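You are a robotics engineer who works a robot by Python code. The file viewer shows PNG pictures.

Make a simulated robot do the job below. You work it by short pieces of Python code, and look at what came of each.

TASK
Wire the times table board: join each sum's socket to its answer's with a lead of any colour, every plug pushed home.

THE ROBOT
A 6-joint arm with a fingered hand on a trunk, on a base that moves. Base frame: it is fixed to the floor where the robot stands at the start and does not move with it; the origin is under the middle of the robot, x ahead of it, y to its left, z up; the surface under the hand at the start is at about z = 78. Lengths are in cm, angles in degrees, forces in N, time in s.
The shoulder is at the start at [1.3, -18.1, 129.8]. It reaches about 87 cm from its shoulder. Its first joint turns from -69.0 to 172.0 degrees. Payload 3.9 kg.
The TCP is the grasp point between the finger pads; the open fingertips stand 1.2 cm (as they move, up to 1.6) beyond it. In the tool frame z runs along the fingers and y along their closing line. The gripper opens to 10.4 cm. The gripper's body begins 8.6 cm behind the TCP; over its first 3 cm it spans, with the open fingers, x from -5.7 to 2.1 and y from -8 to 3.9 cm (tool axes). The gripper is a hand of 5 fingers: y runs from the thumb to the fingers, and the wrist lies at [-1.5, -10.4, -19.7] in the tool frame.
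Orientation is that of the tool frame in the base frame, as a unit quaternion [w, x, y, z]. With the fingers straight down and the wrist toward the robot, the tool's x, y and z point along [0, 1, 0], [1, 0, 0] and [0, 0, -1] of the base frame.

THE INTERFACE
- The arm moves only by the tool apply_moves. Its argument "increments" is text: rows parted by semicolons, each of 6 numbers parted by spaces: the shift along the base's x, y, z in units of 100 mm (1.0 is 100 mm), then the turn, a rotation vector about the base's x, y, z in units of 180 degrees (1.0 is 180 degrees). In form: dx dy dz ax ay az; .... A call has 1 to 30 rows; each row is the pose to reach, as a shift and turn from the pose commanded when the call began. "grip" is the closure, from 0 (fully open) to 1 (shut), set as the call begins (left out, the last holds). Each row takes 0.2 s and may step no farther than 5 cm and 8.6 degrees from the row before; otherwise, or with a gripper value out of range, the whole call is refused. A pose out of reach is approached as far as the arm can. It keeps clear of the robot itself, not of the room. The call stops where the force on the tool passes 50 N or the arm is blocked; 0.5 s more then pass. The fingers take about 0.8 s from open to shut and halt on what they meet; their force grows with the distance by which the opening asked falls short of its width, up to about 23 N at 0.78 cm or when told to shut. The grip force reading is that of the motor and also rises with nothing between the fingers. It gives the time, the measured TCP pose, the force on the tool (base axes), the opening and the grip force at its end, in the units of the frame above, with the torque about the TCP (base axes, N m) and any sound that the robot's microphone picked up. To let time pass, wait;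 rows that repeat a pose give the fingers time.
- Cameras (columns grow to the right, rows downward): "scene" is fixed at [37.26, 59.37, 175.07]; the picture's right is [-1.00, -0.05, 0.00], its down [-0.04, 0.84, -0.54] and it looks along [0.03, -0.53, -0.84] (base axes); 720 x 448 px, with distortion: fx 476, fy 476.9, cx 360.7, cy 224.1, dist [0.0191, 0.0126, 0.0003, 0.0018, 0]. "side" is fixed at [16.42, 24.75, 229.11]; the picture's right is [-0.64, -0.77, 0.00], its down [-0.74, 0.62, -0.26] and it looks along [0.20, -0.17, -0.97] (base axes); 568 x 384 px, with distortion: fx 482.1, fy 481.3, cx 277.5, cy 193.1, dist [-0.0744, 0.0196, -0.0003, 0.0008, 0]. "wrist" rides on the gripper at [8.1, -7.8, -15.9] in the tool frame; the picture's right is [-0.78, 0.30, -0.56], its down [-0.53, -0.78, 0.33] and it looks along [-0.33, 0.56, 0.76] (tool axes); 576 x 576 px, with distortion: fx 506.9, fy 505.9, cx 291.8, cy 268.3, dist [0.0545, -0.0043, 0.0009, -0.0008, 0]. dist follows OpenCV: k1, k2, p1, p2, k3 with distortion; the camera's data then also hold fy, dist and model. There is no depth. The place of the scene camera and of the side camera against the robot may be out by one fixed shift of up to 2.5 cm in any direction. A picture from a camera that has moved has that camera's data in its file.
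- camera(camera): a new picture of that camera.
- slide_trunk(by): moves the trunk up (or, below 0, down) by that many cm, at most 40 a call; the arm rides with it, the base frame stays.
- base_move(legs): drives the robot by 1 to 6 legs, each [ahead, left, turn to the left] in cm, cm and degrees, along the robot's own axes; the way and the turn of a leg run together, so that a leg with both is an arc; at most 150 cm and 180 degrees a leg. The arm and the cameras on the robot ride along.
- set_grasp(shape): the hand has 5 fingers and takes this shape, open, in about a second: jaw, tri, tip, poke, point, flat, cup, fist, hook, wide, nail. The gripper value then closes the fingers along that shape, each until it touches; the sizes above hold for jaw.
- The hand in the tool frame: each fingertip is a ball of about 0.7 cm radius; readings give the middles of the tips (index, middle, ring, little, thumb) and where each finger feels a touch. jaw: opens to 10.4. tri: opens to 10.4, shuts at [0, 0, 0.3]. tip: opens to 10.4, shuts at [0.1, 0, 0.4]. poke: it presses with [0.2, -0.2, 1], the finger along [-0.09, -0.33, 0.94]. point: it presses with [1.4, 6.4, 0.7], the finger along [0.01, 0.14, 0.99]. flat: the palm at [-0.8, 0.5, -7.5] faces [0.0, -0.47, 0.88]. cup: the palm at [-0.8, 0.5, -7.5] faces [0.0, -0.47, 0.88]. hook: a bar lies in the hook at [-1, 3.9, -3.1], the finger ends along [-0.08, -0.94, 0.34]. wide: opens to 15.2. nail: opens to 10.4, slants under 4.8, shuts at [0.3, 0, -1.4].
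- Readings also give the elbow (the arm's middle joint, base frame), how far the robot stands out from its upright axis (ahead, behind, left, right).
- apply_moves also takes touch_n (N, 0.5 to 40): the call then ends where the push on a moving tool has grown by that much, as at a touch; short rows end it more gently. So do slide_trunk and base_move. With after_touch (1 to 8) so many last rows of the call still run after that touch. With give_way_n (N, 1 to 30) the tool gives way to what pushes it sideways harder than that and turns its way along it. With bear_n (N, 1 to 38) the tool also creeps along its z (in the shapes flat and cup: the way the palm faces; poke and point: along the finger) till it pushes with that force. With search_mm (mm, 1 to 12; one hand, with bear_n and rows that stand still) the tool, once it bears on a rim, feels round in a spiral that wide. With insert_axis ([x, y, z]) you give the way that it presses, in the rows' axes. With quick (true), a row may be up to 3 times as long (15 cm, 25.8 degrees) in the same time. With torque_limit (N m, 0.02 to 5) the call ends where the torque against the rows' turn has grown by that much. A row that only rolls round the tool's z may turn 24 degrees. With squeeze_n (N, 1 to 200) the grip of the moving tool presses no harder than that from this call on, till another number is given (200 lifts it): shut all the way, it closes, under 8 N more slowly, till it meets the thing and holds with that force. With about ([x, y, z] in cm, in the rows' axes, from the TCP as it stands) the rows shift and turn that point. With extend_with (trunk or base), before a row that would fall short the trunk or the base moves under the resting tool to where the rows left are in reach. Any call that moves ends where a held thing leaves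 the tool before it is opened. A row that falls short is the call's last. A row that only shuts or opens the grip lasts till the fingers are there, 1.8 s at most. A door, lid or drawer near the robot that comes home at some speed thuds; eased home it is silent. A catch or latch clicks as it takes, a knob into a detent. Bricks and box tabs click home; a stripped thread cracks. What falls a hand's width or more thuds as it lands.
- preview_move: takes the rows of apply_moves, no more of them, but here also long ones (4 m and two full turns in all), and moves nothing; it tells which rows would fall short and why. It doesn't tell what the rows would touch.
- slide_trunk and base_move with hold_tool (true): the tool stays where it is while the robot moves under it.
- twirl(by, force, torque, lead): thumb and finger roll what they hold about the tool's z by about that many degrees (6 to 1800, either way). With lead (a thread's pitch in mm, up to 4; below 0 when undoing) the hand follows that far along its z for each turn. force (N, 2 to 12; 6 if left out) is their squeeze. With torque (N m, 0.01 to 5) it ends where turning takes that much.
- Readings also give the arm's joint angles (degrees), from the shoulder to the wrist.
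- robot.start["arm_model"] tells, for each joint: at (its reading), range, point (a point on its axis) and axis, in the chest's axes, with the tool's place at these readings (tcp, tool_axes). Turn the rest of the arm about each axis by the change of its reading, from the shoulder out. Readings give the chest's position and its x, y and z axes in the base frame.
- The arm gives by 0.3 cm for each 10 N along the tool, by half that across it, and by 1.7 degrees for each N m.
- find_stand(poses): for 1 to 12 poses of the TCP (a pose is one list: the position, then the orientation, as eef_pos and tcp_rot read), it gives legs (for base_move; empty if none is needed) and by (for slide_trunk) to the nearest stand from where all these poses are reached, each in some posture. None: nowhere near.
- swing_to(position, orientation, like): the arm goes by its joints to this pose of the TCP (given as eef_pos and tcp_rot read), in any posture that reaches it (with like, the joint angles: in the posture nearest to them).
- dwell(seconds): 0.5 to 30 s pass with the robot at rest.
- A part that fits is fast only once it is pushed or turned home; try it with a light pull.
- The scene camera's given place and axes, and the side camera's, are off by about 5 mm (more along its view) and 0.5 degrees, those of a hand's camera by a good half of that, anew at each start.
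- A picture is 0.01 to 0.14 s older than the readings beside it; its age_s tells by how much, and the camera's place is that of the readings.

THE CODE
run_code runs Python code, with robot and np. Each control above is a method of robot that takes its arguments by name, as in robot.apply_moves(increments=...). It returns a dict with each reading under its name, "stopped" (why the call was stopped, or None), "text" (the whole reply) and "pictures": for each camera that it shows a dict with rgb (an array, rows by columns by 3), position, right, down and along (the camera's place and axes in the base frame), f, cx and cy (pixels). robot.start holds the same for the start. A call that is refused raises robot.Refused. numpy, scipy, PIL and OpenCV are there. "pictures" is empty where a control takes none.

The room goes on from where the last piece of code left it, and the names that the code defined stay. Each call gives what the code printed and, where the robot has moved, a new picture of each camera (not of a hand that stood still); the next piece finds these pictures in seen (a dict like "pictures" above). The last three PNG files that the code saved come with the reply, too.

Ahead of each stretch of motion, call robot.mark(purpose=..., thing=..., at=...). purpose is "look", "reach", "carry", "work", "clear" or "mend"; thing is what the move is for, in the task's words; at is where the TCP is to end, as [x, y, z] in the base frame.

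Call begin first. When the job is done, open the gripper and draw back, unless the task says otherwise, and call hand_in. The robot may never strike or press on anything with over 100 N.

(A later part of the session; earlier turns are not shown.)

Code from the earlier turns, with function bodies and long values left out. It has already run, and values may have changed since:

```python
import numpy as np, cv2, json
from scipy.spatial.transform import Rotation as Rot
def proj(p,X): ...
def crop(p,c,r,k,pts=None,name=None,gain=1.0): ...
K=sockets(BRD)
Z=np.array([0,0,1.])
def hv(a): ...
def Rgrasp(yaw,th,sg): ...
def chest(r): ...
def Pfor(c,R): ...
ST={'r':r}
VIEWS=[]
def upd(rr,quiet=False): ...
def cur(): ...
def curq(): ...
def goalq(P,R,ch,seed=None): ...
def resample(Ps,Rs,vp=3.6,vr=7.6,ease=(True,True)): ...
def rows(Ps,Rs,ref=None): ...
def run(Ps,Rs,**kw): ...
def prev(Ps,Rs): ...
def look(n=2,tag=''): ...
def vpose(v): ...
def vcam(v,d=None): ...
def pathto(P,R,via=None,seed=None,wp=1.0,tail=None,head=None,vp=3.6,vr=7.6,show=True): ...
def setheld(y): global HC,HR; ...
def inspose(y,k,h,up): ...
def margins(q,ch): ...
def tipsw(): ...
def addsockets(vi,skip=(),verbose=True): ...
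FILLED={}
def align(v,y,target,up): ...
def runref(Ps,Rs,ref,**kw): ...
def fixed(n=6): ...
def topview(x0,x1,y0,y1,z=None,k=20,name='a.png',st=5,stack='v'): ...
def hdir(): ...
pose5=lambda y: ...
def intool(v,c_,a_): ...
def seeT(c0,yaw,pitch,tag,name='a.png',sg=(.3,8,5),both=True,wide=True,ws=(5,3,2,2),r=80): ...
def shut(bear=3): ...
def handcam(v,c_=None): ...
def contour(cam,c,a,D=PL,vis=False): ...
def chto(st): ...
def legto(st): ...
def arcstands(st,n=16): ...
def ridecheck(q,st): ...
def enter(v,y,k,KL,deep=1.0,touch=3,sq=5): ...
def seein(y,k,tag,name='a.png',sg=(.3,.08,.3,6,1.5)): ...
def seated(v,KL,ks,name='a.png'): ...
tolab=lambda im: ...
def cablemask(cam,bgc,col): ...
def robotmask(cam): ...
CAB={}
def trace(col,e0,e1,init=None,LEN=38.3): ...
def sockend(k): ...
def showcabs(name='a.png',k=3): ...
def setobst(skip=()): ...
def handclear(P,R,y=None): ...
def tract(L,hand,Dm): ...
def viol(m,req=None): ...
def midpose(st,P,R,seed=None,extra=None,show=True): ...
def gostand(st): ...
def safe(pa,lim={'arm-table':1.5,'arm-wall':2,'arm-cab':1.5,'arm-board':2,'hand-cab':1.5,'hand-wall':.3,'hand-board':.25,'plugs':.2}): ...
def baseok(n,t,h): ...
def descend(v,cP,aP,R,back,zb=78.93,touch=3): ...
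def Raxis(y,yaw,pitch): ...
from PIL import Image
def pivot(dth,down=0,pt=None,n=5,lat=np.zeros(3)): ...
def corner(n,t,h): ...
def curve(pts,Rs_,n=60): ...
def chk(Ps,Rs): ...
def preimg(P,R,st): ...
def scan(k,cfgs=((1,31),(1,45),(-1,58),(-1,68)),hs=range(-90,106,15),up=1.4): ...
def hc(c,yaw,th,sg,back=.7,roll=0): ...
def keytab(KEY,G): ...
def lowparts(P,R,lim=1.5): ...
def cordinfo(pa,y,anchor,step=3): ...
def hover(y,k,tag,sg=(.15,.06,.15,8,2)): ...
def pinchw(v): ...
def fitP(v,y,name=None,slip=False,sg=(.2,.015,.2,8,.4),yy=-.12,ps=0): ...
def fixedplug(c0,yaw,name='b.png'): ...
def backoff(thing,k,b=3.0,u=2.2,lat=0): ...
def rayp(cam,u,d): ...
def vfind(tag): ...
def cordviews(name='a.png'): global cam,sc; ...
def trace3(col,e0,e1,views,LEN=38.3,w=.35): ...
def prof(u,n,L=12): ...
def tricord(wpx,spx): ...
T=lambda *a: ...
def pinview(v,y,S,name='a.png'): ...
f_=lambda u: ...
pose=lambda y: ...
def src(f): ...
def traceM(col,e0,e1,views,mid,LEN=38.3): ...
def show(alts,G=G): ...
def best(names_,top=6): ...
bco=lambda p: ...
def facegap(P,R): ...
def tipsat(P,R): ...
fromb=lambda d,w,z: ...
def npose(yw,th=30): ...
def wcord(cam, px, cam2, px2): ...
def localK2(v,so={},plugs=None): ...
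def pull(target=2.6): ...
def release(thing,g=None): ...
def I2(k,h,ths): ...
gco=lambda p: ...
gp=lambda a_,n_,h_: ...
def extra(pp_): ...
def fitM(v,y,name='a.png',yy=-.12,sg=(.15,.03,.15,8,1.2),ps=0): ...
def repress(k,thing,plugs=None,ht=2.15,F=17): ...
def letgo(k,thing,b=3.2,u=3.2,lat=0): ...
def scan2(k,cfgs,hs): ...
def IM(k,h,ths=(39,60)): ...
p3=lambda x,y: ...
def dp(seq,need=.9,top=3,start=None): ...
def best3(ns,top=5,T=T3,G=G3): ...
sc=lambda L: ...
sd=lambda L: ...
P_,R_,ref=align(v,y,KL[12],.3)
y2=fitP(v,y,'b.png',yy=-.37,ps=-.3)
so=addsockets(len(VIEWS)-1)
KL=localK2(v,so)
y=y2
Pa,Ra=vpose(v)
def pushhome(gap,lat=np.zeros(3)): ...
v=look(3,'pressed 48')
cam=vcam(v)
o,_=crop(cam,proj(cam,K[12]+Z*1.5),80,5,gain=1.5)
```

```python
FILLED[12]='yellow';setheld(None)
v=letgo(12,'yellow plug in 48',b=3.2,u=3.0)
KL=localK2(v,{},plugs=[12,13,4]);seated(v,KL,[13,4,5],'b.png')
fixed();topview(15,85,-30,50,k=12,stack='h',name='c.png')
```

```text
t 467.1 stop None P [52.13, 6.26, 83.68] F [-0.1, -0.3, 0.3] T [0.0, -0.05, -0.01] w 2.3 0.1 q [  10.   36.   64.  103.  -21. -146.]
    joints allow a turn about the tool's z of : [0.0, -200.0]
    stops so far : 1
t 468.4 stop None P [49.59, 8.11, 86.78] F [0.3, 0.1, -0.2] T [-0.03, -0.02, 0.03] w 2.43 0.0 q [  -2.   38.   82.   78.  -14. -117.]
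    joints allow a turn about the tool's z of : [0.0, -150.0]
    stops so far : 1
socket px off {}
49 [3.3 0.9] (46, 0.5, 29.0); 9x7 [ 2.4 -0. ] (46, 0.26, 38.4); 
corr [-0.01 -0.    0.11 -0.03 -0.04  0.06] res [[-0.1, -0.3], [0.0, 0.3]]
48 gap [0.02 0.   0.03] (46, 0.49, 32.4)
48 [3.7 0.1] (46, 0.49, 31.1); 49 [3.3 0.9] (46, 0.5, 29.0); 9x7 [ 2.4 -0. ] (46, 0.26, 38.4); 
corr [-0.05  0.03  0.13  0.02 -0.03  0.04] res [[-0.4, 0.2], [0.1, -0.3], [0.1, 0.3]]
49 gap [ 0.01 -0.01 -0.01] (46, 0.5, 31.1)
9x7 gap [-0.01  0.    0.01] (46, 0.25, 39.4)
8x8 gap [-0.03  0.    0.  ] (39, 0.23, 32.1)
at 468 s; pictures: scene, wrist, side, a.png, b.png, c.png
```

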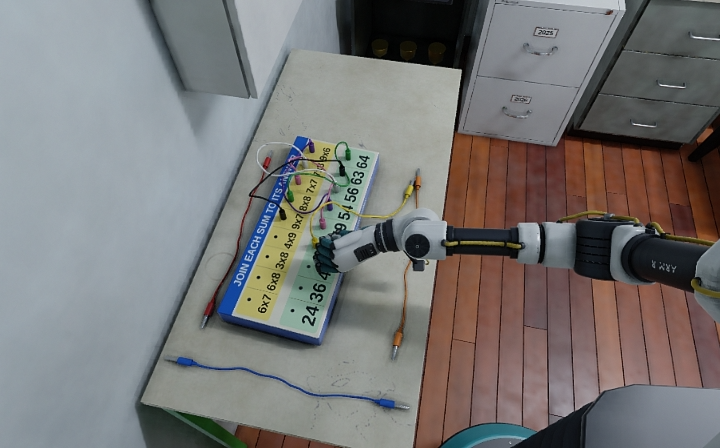

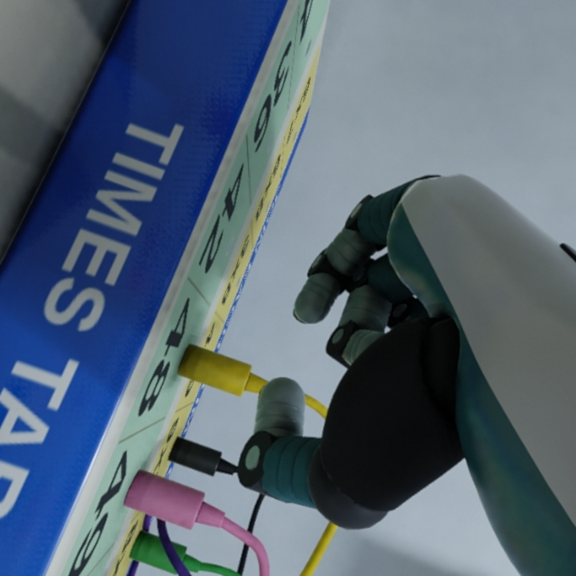

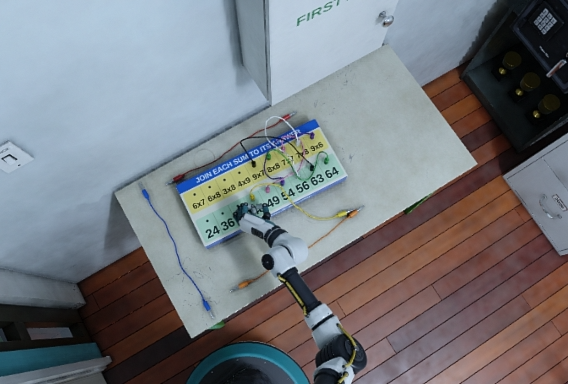

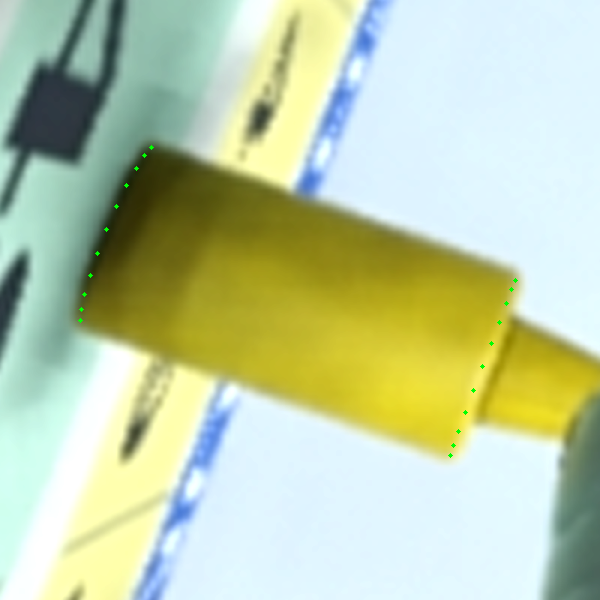

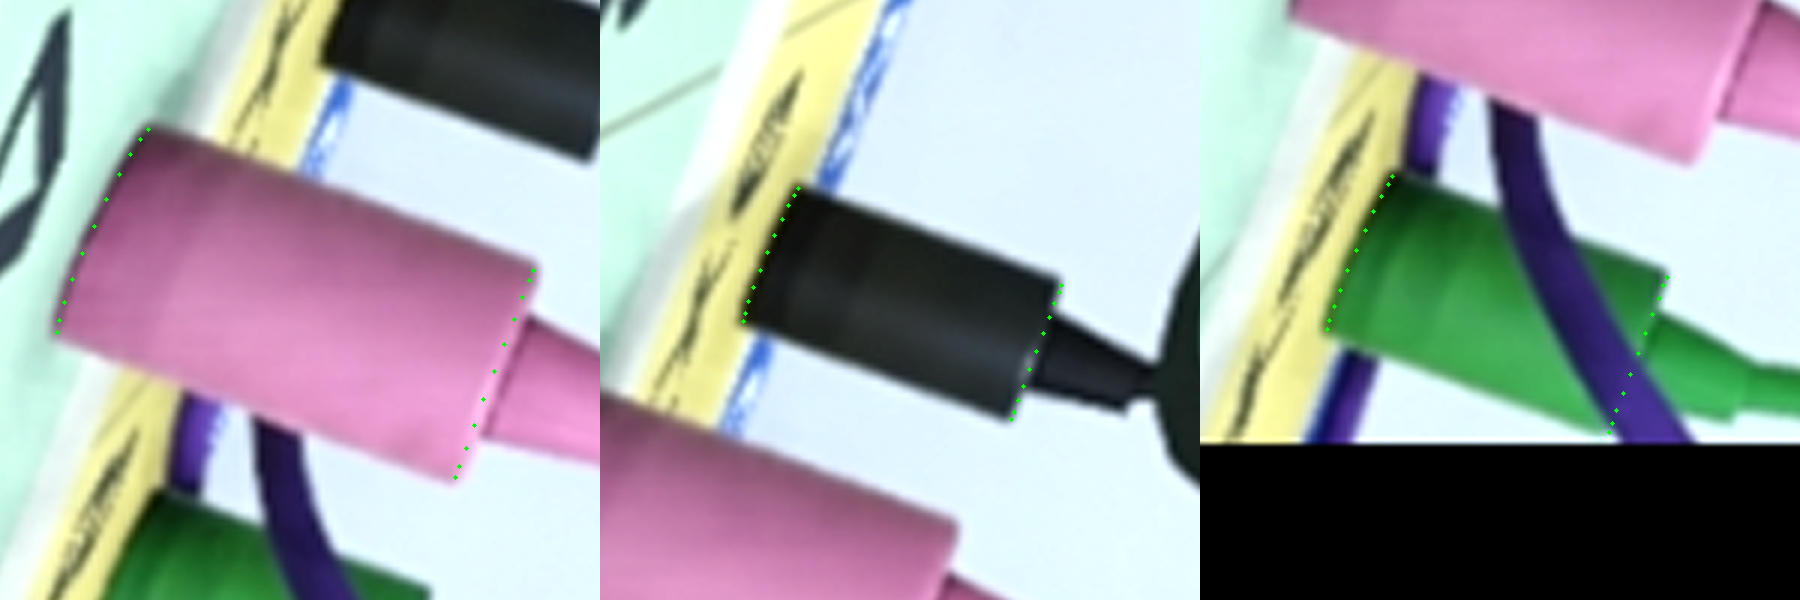

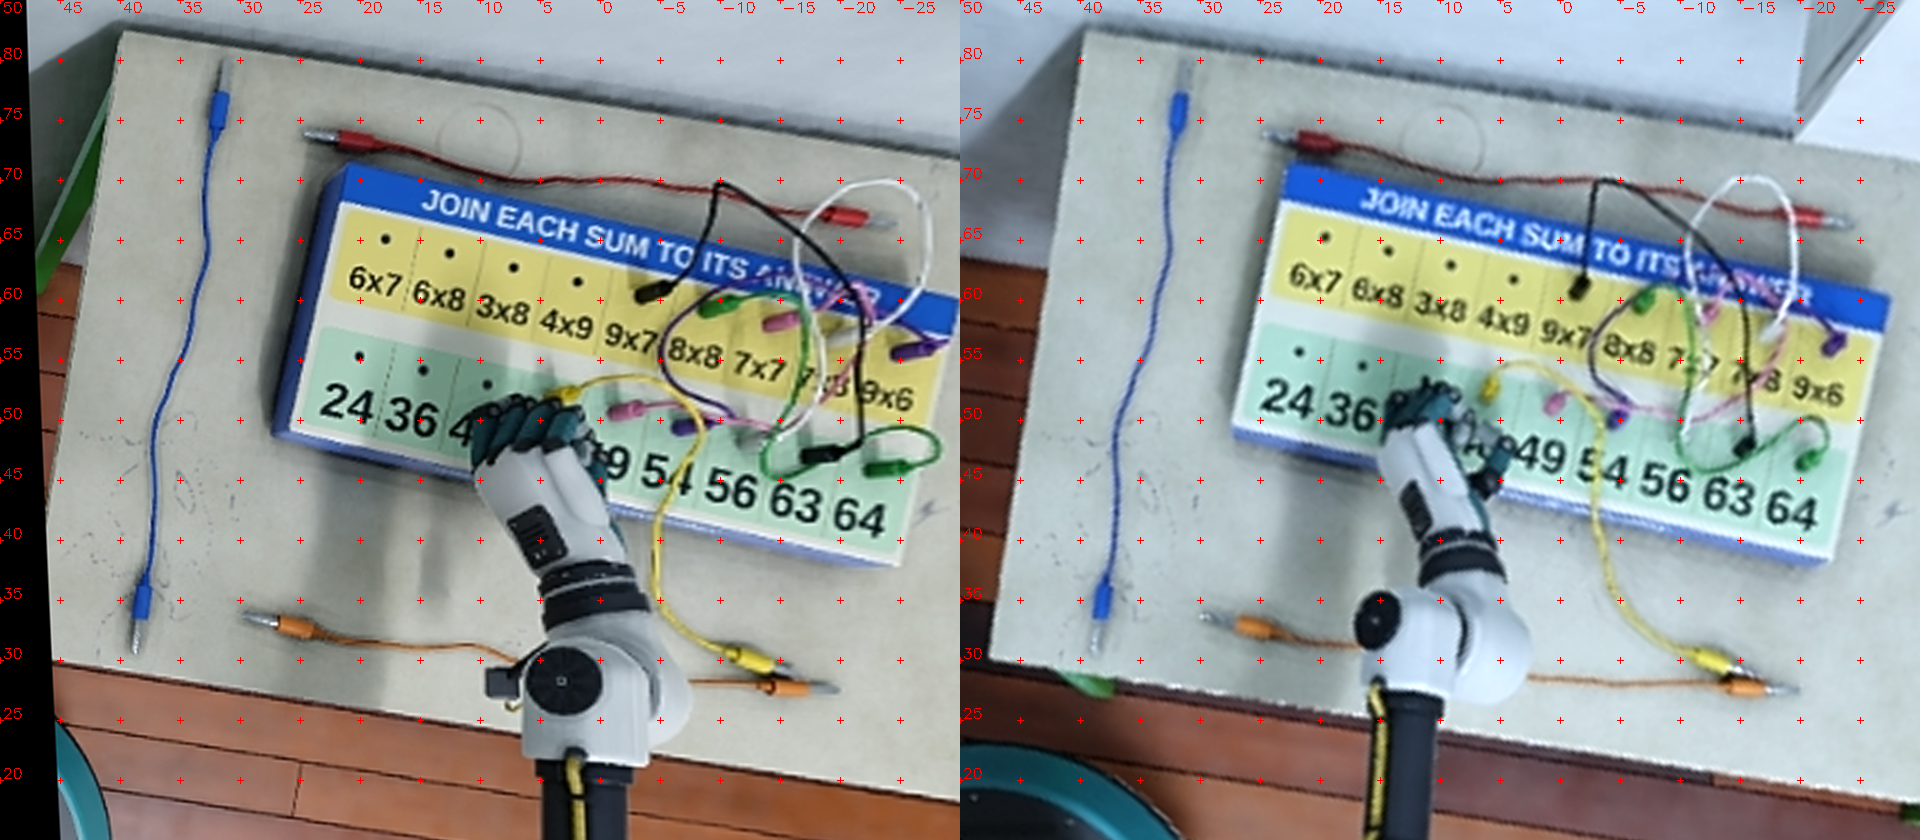

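```python
yR=fixedplug([30.2,-12.8,78.8],-110);oR=fixedplug([27.6,-15.5,78.8],-95);oL=fixedplug([32.8,25.5,78.8],76)
cyR=np.mean([a[0] for a in yR],0);wyR=np.mean([a[1] for a in yR])
trace('yellow',sockend(12),(cyR-hv(wyR)*1.35,-hv(wyR)));print(CAB['yellow'][::4].round(1).tolist());showcabs('a.png');setobst()
cO=np.mean([a[0] for a in oL],0);yawO=np.mean([a[1] for a in oL])
Rg=Rgrasp(yawO,30,1);Pg=Pfor(cO-hv(yawO)*.7+Z*3.15,Rg)
pa=pathto(Pg,Rg,head=-hdir()*1.2+Z*1.5,tail=Z*2,via=[[41,18,89]]);print(safe(pa))
```

```text
scene [ 29.98 -12.56  78.78] -112.3 (68, 0.27, 57.7)
side [ 30.01 -12.59  78.78] -113.1 (63, 0.25, 51.2)
scene [ 27.7  -15.47  78.78] -92.5 (79, 0.27, 68.0)
side [ 27.74 -15.47  78.78] -92.8 (71, 0.27, 59.4)
scene [32.77 25.53 78.78] 76.2 (82, 0.26, 65.4)
side [32.75 25.5  78.78] 75.6 (75, 0.28, 62.0)
yellow cost 19 top [51.2  3.1 91.3]
[[51.2, 6.6, 85.8], [51.6, 5.8, 89.1], [51.5, 3.8, 91.1], [49.7, 0.9, 90.9], [47.3, -1.1, 89.1], [45.0, -1.5, 86.5], [42.8, -2.0, 83.8], [40.4, -2.9, 81.6], [37.2, -3.9, 80.0], [33.9, -5.3, 79.1], [31.9, -8.0, 78.8], [30.5, -11.3, 78.8]]
q0 [  -5.   39.   86.   70.  -13. -107.] q1 [-26.  37. 108.  45. -33.  29.]
arm-table 13.4, arm-wall 41.5, arm-cab 33.5, arm-board 13.3, hand-table 5.1, hand-wall 28.8, hand-cab 28.9, hand-board 4.9, self 9.0, plugs 4.5, joint 35.5, -j6 13.4, elbow 86.1, det 8.0
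[[48.6, 8.8, 88.3], [46.8, 11.3, 88.5], [44.8, 13.8, 88.7], [42.9, 16.1, 88.8], [41.0, 18.3, 88.7], [39.0, 20.3, 88.0], [37.0, 22.1, 86.6], [34.9, 23.8, 84.7]]
19 rows; preview: every row is in reach
True
at 468 s; pictures: scene, wrist, side, a.png
```

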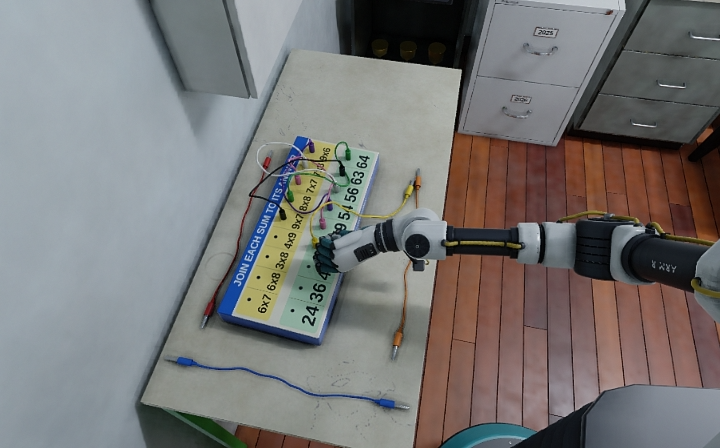

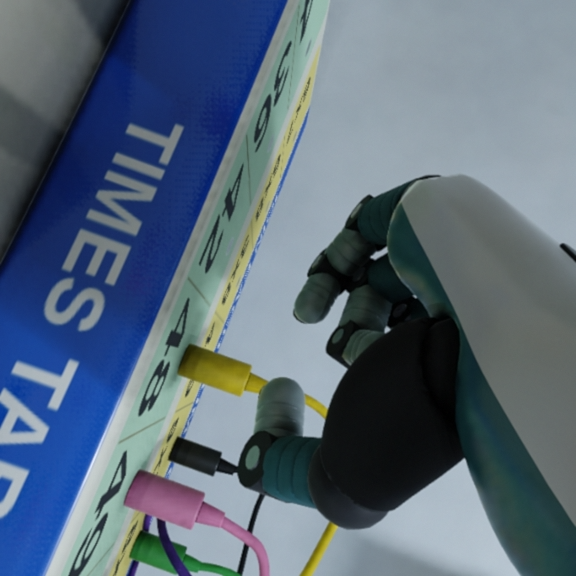

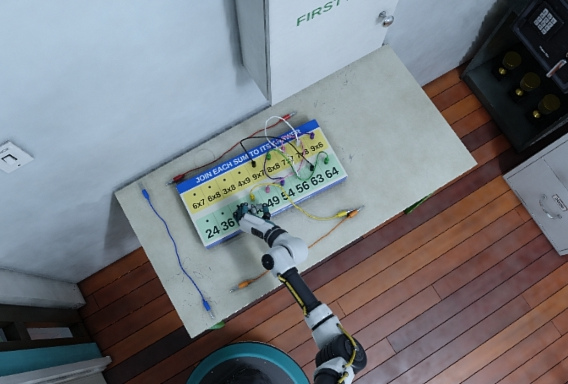

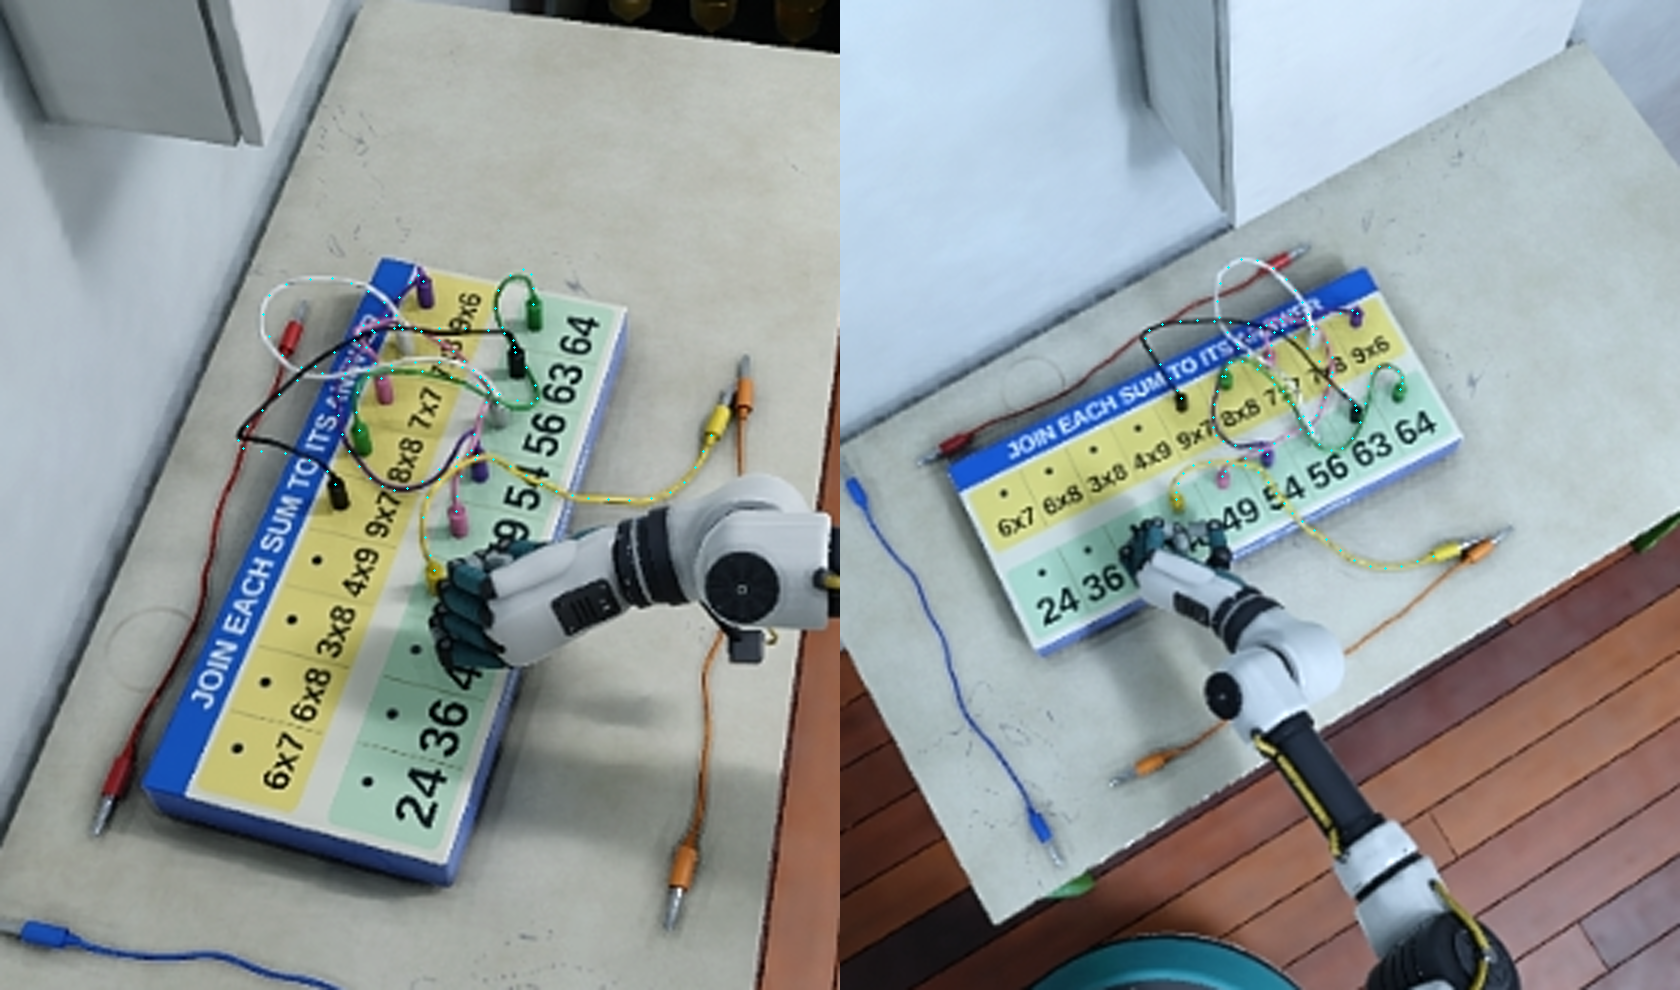

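```python
robot.mark(purpose='reach',thing='left plug of the orange lead',at=Pg.round(1).tolist())
rr=run(*pa)
c2,a2,yT=seeT(cO,yawO,0,'orange L pre')
```

```text
t 473.4 stop None P [32.74, 25.33, 80.68] F [0.9, -0.1, 0.4] T [0.01, -0.02, -0.02] w 2.43 0.0 q [-24.  34. 105.  46. -34.  24.]
    joints allow a turn about the tool's z of : [120.0, -140.0]
    stops so far : 1
orange L pre plug [32.8  25.32 78.79] yaw 75.5 pitch 0.7 (63, 0.27, 44.9) in tool [-0.79  0.19  1.7  30.68  0.35]
at 473 s; pictures: scene, wrist, side, a.png
```

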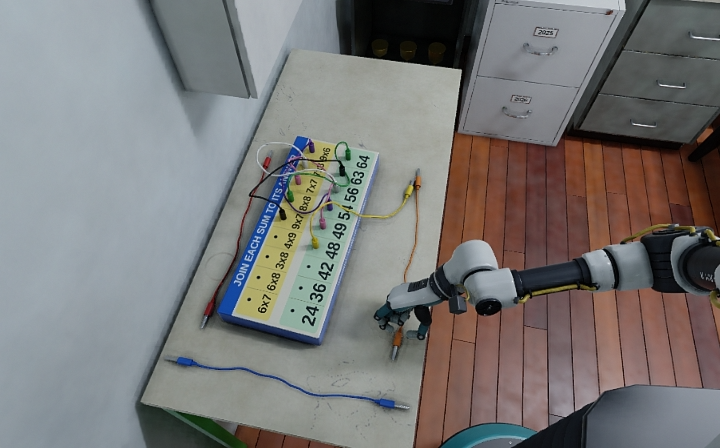

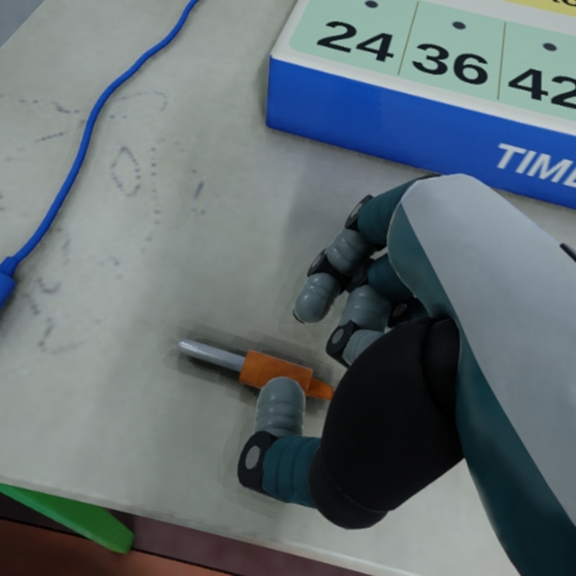

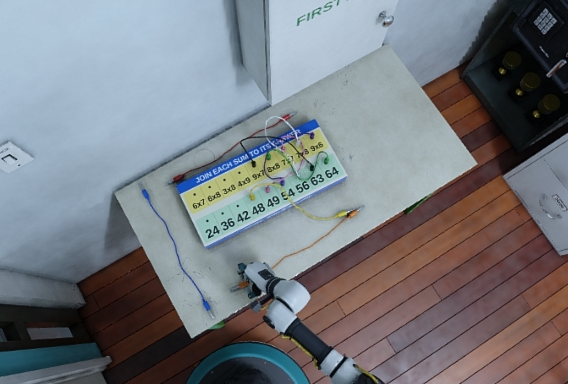

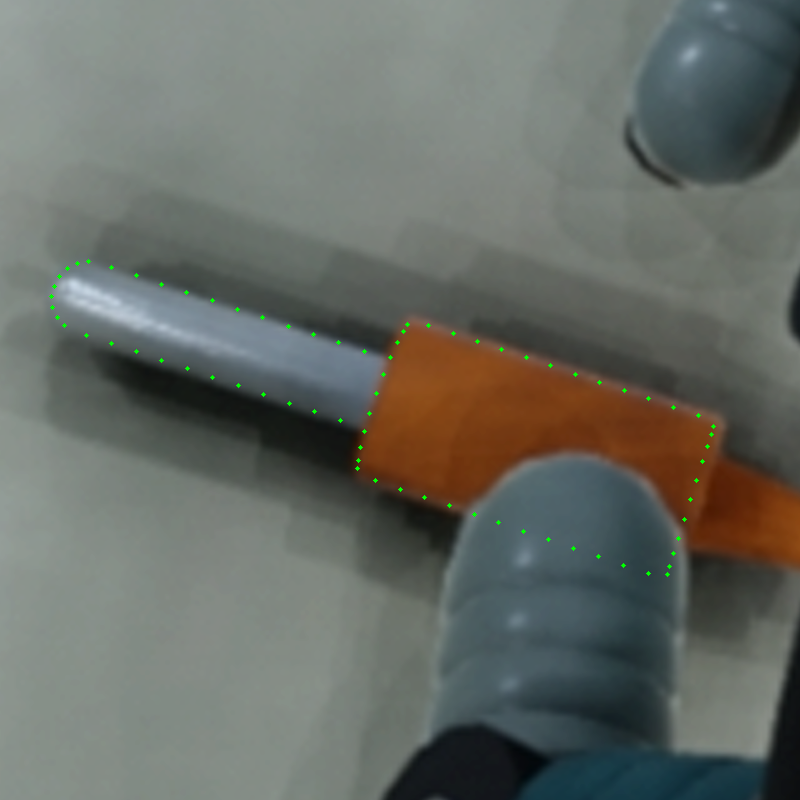

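```python
v=VIEWS[-1];R=Rgrasp(yT[2],30,1)
rr=descend(v,c2,a2,R,.72)
if not rr['stopped'] or abs(tipsw()[0][2]-78.9)<.3:
    shut();v=look(2,'orange L held');y0=intool(v,c2,a2);t_=ST['r']['touch'];ym=(t_[0][1]+t_[4][1])/2;print(y0,ym)
    y=fitP(v,y0,'a.png',yy=ym,ps=0);setheld(y)
```

```text
clear [ 0.13 42.03  8.66 19.19 20.01]
t 475.7 stop None P [33.04, 25.32, 77.66] F [0.1, -0.7, -0.4] T [-0.01, -0.01, 0.01] w 2.43 0.1 q [-21.  30.  98.  48. -33.  17.]
    joints allow a turn about the tool's z of : [140.0, -160.0]
    stops so far : 1
target [32.85 25.12 77.6 ] tips [[34.73, 24.34, 78.92], [30.99, 25.25, 79.11]]
t 478.1 stop None P [33.06, 25.16, 77.44] F [-1.5, 0.0, 3.8] T [-0.02, -0.03, 0.04] w 0.91 4.6 q [-21.  30.  98.  49. -33.  17.]
    mean force : [-0.89, 0.16, 2.95]
    touch : [[0.36, 0.49, -1.46], None, None, None, [0.33, -0.75, -1.43]]
    joints allow a turn about the tool's z of : [140.0, -120.0]
    stops so far : 1
[0.4, 0.93, -1.36] [0.36, -1.45, -1.48] [[33.87503111105778, 24.60353736027025, 78.81861293283971], [31.547649100069403, 25.110488676615006, 78.90042575447565]]
[ 0.62 -0.23 -1.07 30.77 -0.11] -0.13
in hand [ 0.83 -0.13 -1.16 32.14 -0.21] (63, 0.43, 41.7) tip [ 4.51 -0.15  1.15]
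at 478 s; pictures: scene, wrist, side, a.png
```

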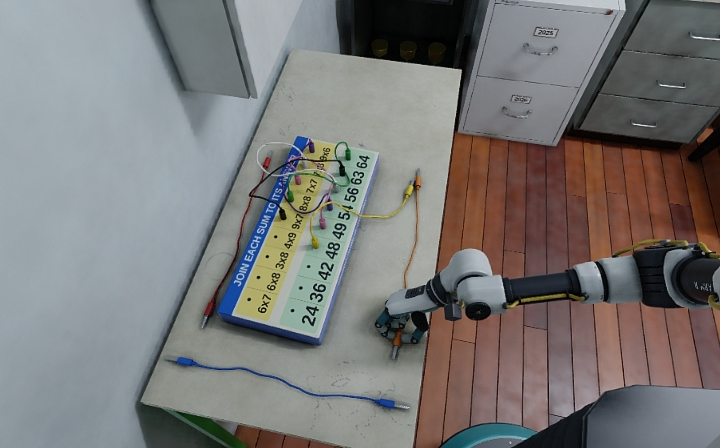

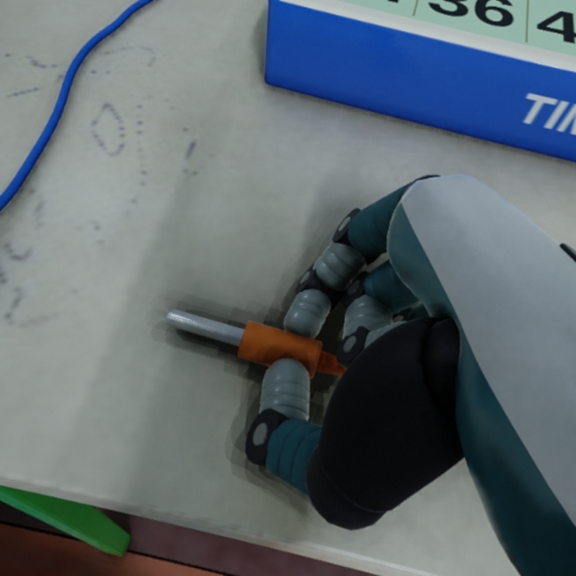

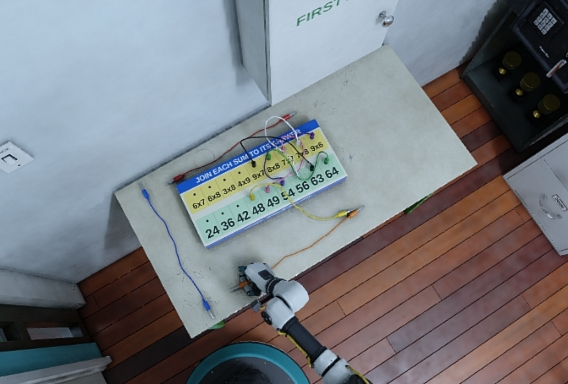

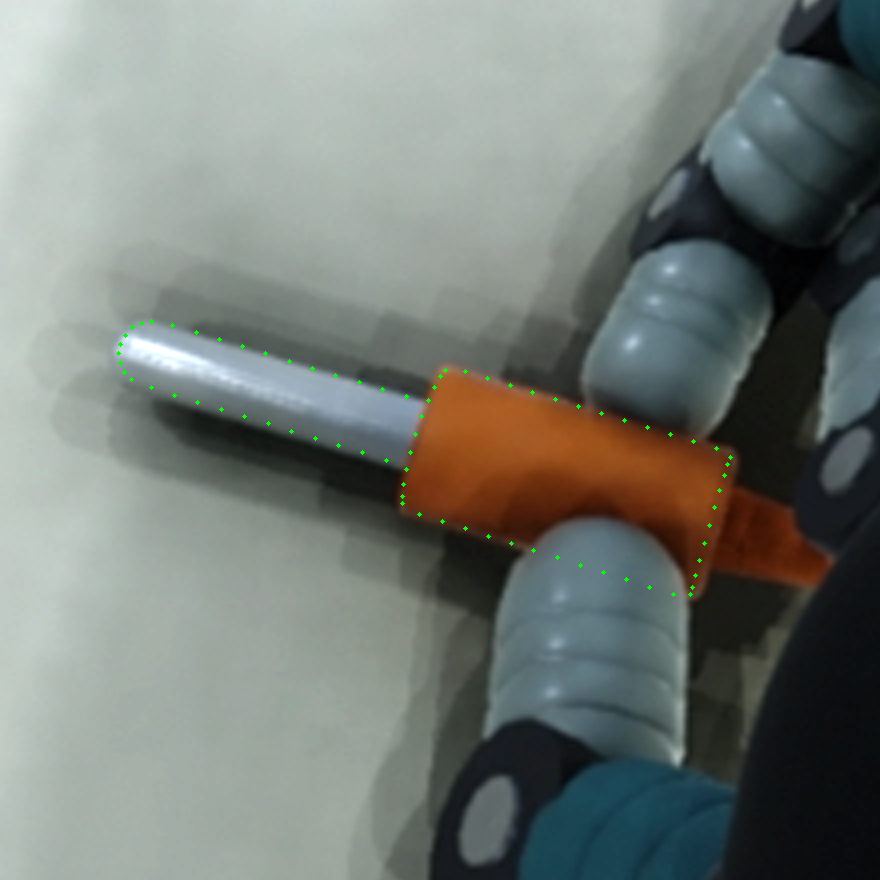

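```python
Pa,Ra=cur();Rb=Rot.from_rotvec(Z*np.radians(-6)).as_matrix()@Ra
pts=[Pa,Pa+Z*1.5+hv(76)*.1,Pa+Z*3.5+hv(80)*2,[33.8,33,84.5],[34.5,38.5,85.5]]
Ps,Rs=curve(pts,[Ra,Ra,Ra,Rot.from_rotvec(Z*np.radians(-3)).as_matrix()@Ra,Rb]);pa=resample(Ps,Rs,vp=2.0);chk(*pa);print(prev(*pa))
```

```text
arm-table 9.4, arm-wall 51.9, arm-cab 45.3, arm-board 19.6, hand-table 0.7, hand-wall 41.8, hand-cab 44.4, hand-board 8.5, self -1.4, plugs 19.1, joint 25.5, -j6 32.5, elbow 98.7, det 15.6
hand [ 0.66 41.78  8.46 19.06 19.94] q end [-20.   4. 118.  14. -53.  30.]
11 rows; preview: every row is in reach
every row is in reach
at 478 s; pictures: scene, wrist, side
```

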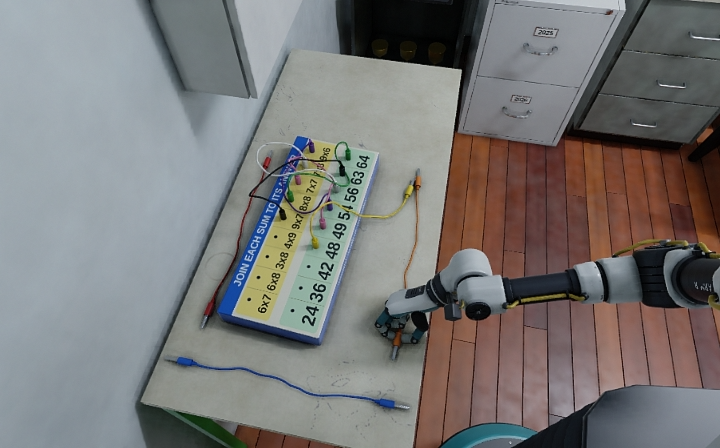

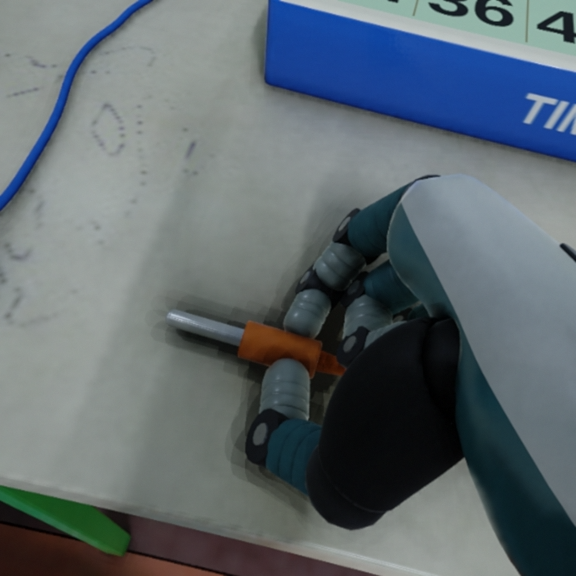

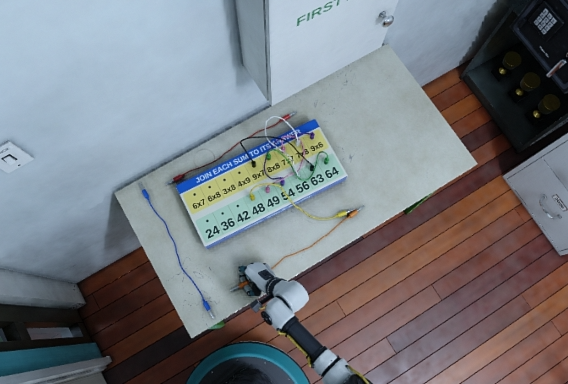

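```python
ch=chest(ST['r'])
for P_ in([34.5,38.5,85.5],[37,38,86.5],[39,37.5,87]):
  for dy in(-6,5,15):
    for roll in(0,-12):
        R_=Rot.from_rotvec(Z*np.radians(dy)).as_matrix()@Rot.from_rotvec(hv(76)*np.radians(roll)).as_matrix()@Ra
        q=goalq(np.array(P_,float),R_,ch,curq());m=margins(q[None],ch)[0];print(P_,dy,roll,q.round(),'self %.1f'%m[8])
```

```text
[34.5, 38.5, 85.5] -6 0 [-20.   4. 118.  14. -53.  30.] self -1.4
[34.5, 38.5, 85.5] -6 -12 [-25.   1. 117.  12. -36.  23.] self -3.1
[34.5, 38.5, 85.5] 5 0 [-18.  11. 118.  27. -55.  21.] self 1.1
[34.5, 38.5, 85.5] 5 -12 [-24.  10. 117.  28. -39.  13.] self 0.8
[34.5, 38.5, 85.5] 15 0 [-16.  17. 116.  39. -58.  12.] self 2.9
[34.5, 38.5, 85.5] 15 -12 [-22.  17. 116.  43. -42.   3.] self 3.2
[37, 38, 86.5] -6 0 [-16.   5. 117.  14. -55.  31.] self -0.9
[37, 38, 86.5] -6 -12 [-21.   2. 116.  11. -39.  25.] self -2.4
[37, 38, 86.5] 5 0 [-14.  12. 116.  28. -58.  22.] self 1.3
[37, 38, 86.5] 5 -12 [-19.  11. 116.  28. -42.  14.] self 1.0
[37, 38, 86.5] 15 0 [-11.  17. 114.  39. -60.  13.] self 3.0
[37, 38, 86.5] 15 -12 [-17.  18. 114.  43. -45.   5.] self 3.3
[39, 37.5, 87] -6 0 [-12.   6. 115.  15. -57.  32.] self -0.6
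[39, 37.5, 87] -6 -12 [-17.   3. 114.  12. -41.  26.] self -1.8
[39, 37.5, 87] 5 0 [-10.  13. 113.  28. -59.  22.] self 1.5
[39, 37.5, 87] 5 -12 [-16.  12. 114.  29. -43.  15.] self 1.2
[39, 37.5, 87] 15 0 [ -8.  17. 111.  40. -62.  13.] self 3.0
[39, 37.5, 87] 15 -12 [-14.  18. 112.  44. -46.   5.] self 3.4
at 478 s; pictures: none, as the robot has not moved
```

```python
rz=lambda d:Rot.from_rotvec(Z*np.radians(d)).as_matrix()
pts=[Pa,Pa+Z*1.5+hv(76)*.1,Pa+Z*3.5+hv(80)*2,[33.9,33,84.5],[34.3,38.5,85.5]]
Ps,Rs=curve(pts,[Ra,Ra,rz(1)@Ra,rz(8)@Ra,rz(15)@Ra]);pa=resample(Ps,Rs,vp=2.0);chk(*pa)
if 'every' in prev(*pa):
    robot.mark(purpose='carry',thing='orange lead: draw it clear of the yellow plug on the way to 42',at=[34.3,38.5,85.5])
    rr=run(*pa);fixed();topview(15,85,-30,50,k=12,stack='h',name='c.png')
```

```text
arm-table 9.4, arm-wall 50.2, arm-cab 44.9, arm-board 19.6, hand-table 0.7, hand-wall 41.7, hand-cab 44.4, hand-board 8.5, self 2.9, plugs 19.1, joint 27.7, -j6 32.5, elbow 98.7, det 15.7
hand [ 0.65 41.75  8.46 19.06 19.94] q end [-16.  17. 116.  39. -58.  13.]
11 rows; preview: every row is in reach
t 480.8 stop None P [34.26, 38.68, 85.43] F [0.6, -0.1, 0.7] T [0.03, -0.01, 0.03] w 0.85 5.1 q [-16.  16. 117.  37. -59.  13.]
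    touch : [[0.28, 0.55, -1.32], None, None, None, [0.23, -0.79, -1.38]]
    joints allow a turn about the tool's z of : [30.0, -120.0]
    stops so far : 1
at 481 s; pictures: scene, wrist, side, c.png
```

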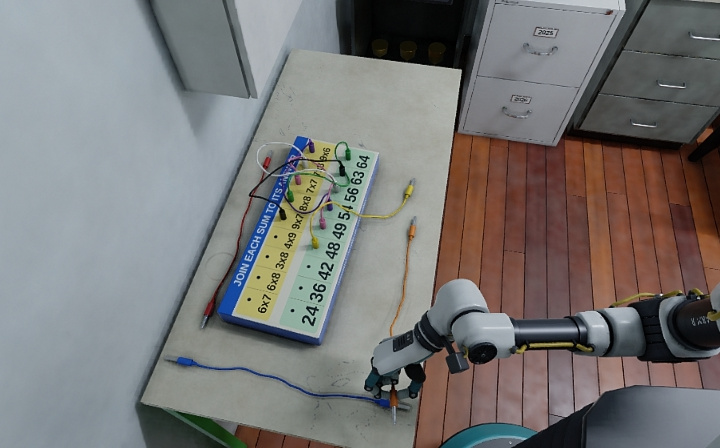

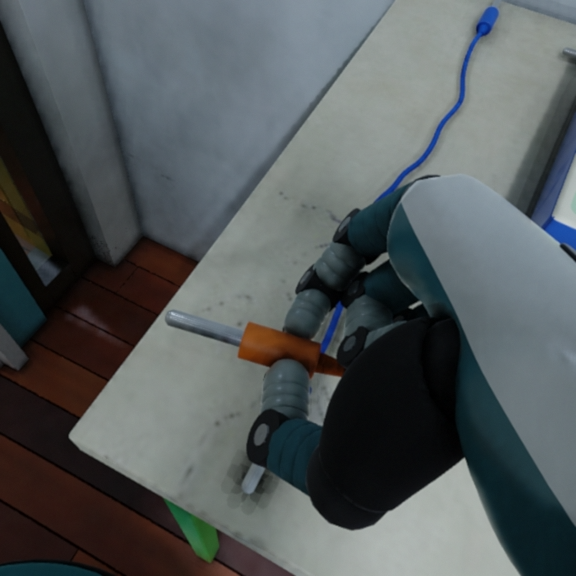

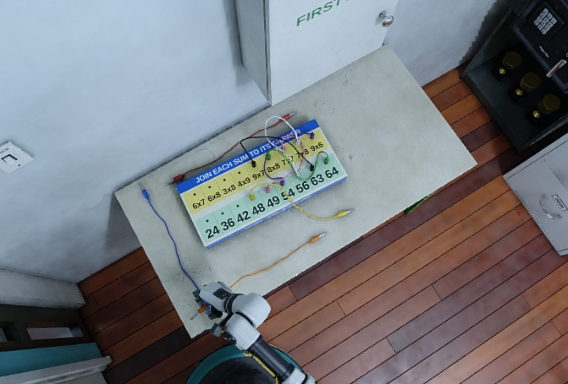

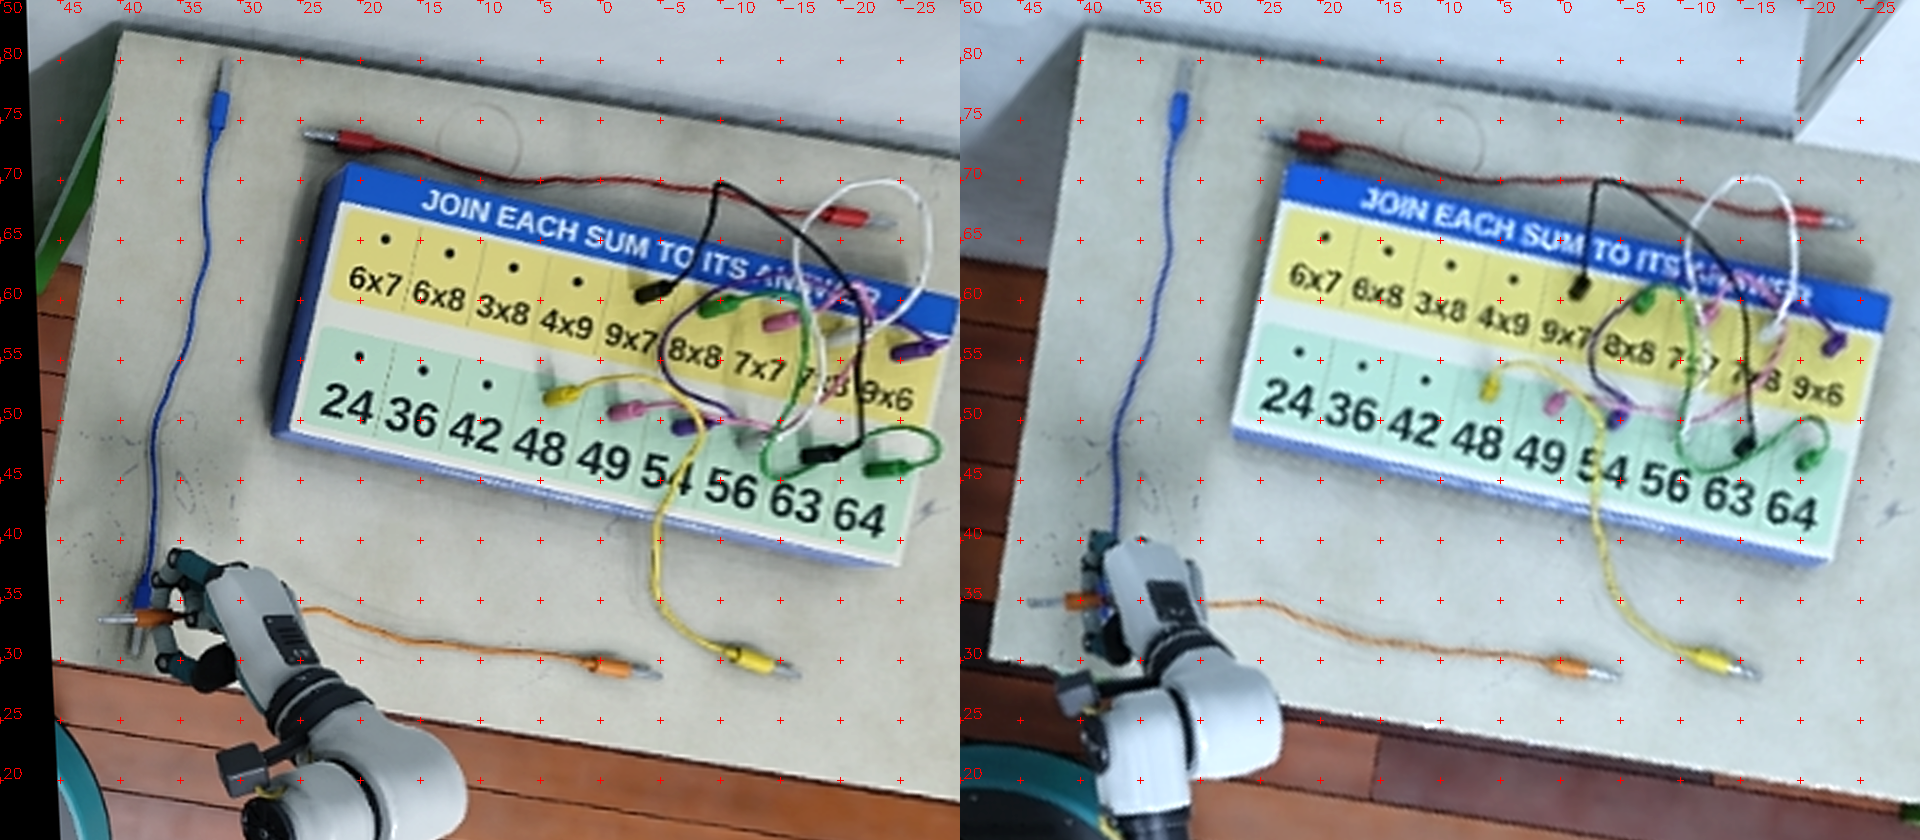

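```python
v=look(2,'orange lifted');t_=ST['r']['touch'];y=fitP(v,y,None,yy=(t_[0][1]+t_[4][1])/2,ps=0);setheld(y)
scan2(11,[(1,29,1.8),(1,29,4.5)],range(-50,-15,5))
yh=y.copy();yh[3]-=3
Ph,Rh=inspose(yh,11,-33,1.0)
pa=pathto(Ph,Rh,tail=Z*2.5,via=[[42,33,89],[49,22,91]],wp=2);print(safe(pa));cordinfo(pa,yh,np.array([29.8,2,79.]))
Pf,Rf=inspose(yh,11,-33,-3.6);print(goalq(Pf,Rf,chest(ST['r']),ST['qs'][-1]).round(),handclear(Pf,Rf))
```

```text
in hand [ 0.78 -0.13 -1.03 30.51 -0.52] (69, 0.34, 47.4) tip [ 4.53 -0.17  1.18]
42 P 29 -50:1.2 -45:1.2 -40:1.2 -35:1.2 -30:0.8 -25:0.5 -20:0.1
42 P 29 -50:3.0 -45:2.7 -40:2.4 -35:2.1 -30:1.8 -25:1.5 -20:1.3
q0 [-16.  16. 116.  38. -58.  13.] q1 [   5.   35.   84.   60.  -24. -100.]
arm-table 16.4, arm-wall 36.7, arm-cab 29.5, arm-board 13.9, hand-table 7.9, hand-wall 24.5, hand-cab 26.9, hand-board 3.5, self 2.8, plugs 4.3, joint 27.6, -j6 23.5, elbow 84.4, det 13.7
[[34.3, 38.7, 85.4], [37.9, 36.5, 87.2], [41.1, 33.9, 88.6], [43.9, 30.7, 89.7], [46.3, 27.1, 90.4], [48.5, 23.2, 90.9], [50.4, 19.2, 91.1], [52.1, 15.1, 91.1]]
18 rows; preview: every row is in reach
True
[34.9 38.3 85.8] exit [ 0.04 -1.   -0.02] d 37 anchor in tool [-0.93 -0.17 -0.32] [ 8.2 41.7 13.  26.7 27. ]
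[39.5 35.3 88. ] exit [ 0.18 -0.96  0.2 ] d 36 anchor in tool [-0.85 -0.52 -0.1 ] [10.1 37.7 10.3 24.4 24.4]
[44.  30.6 89.7] exit [ 0.26 -0.84  0.48] d 34 anchor in tool [-0.55 -0.83  0.07] [11.5 34.2  9.2 21.4 21.4]
[47.7 24.6 90.7] exit [ 0.23 -0.62  0.75] d 31 anchor in tool [-0.1  -0.99  0.11] [12.3 31.   7.6 16.8 17. ]
[51.  17.8 91.1] exit [ 0.13 -0.32  0.94] d 29 anchor in tool [ 0.35 -0.94 -0.02] [12.8 27.6  7.8  9.9  9.7]
[53.4 11.1 91.2] exit [ 0. -0.  1.] d 28 anchor in tool [ 0.62 -0.73 -0.27] [11.5 24.5  7.9  5.2  3.6]
[   9.   31.   69.   83.  -22. -128.] [ 4.36 24.45  0.81  1.13  2.84]
at 481 s; pictures: scene, wrist, side
```

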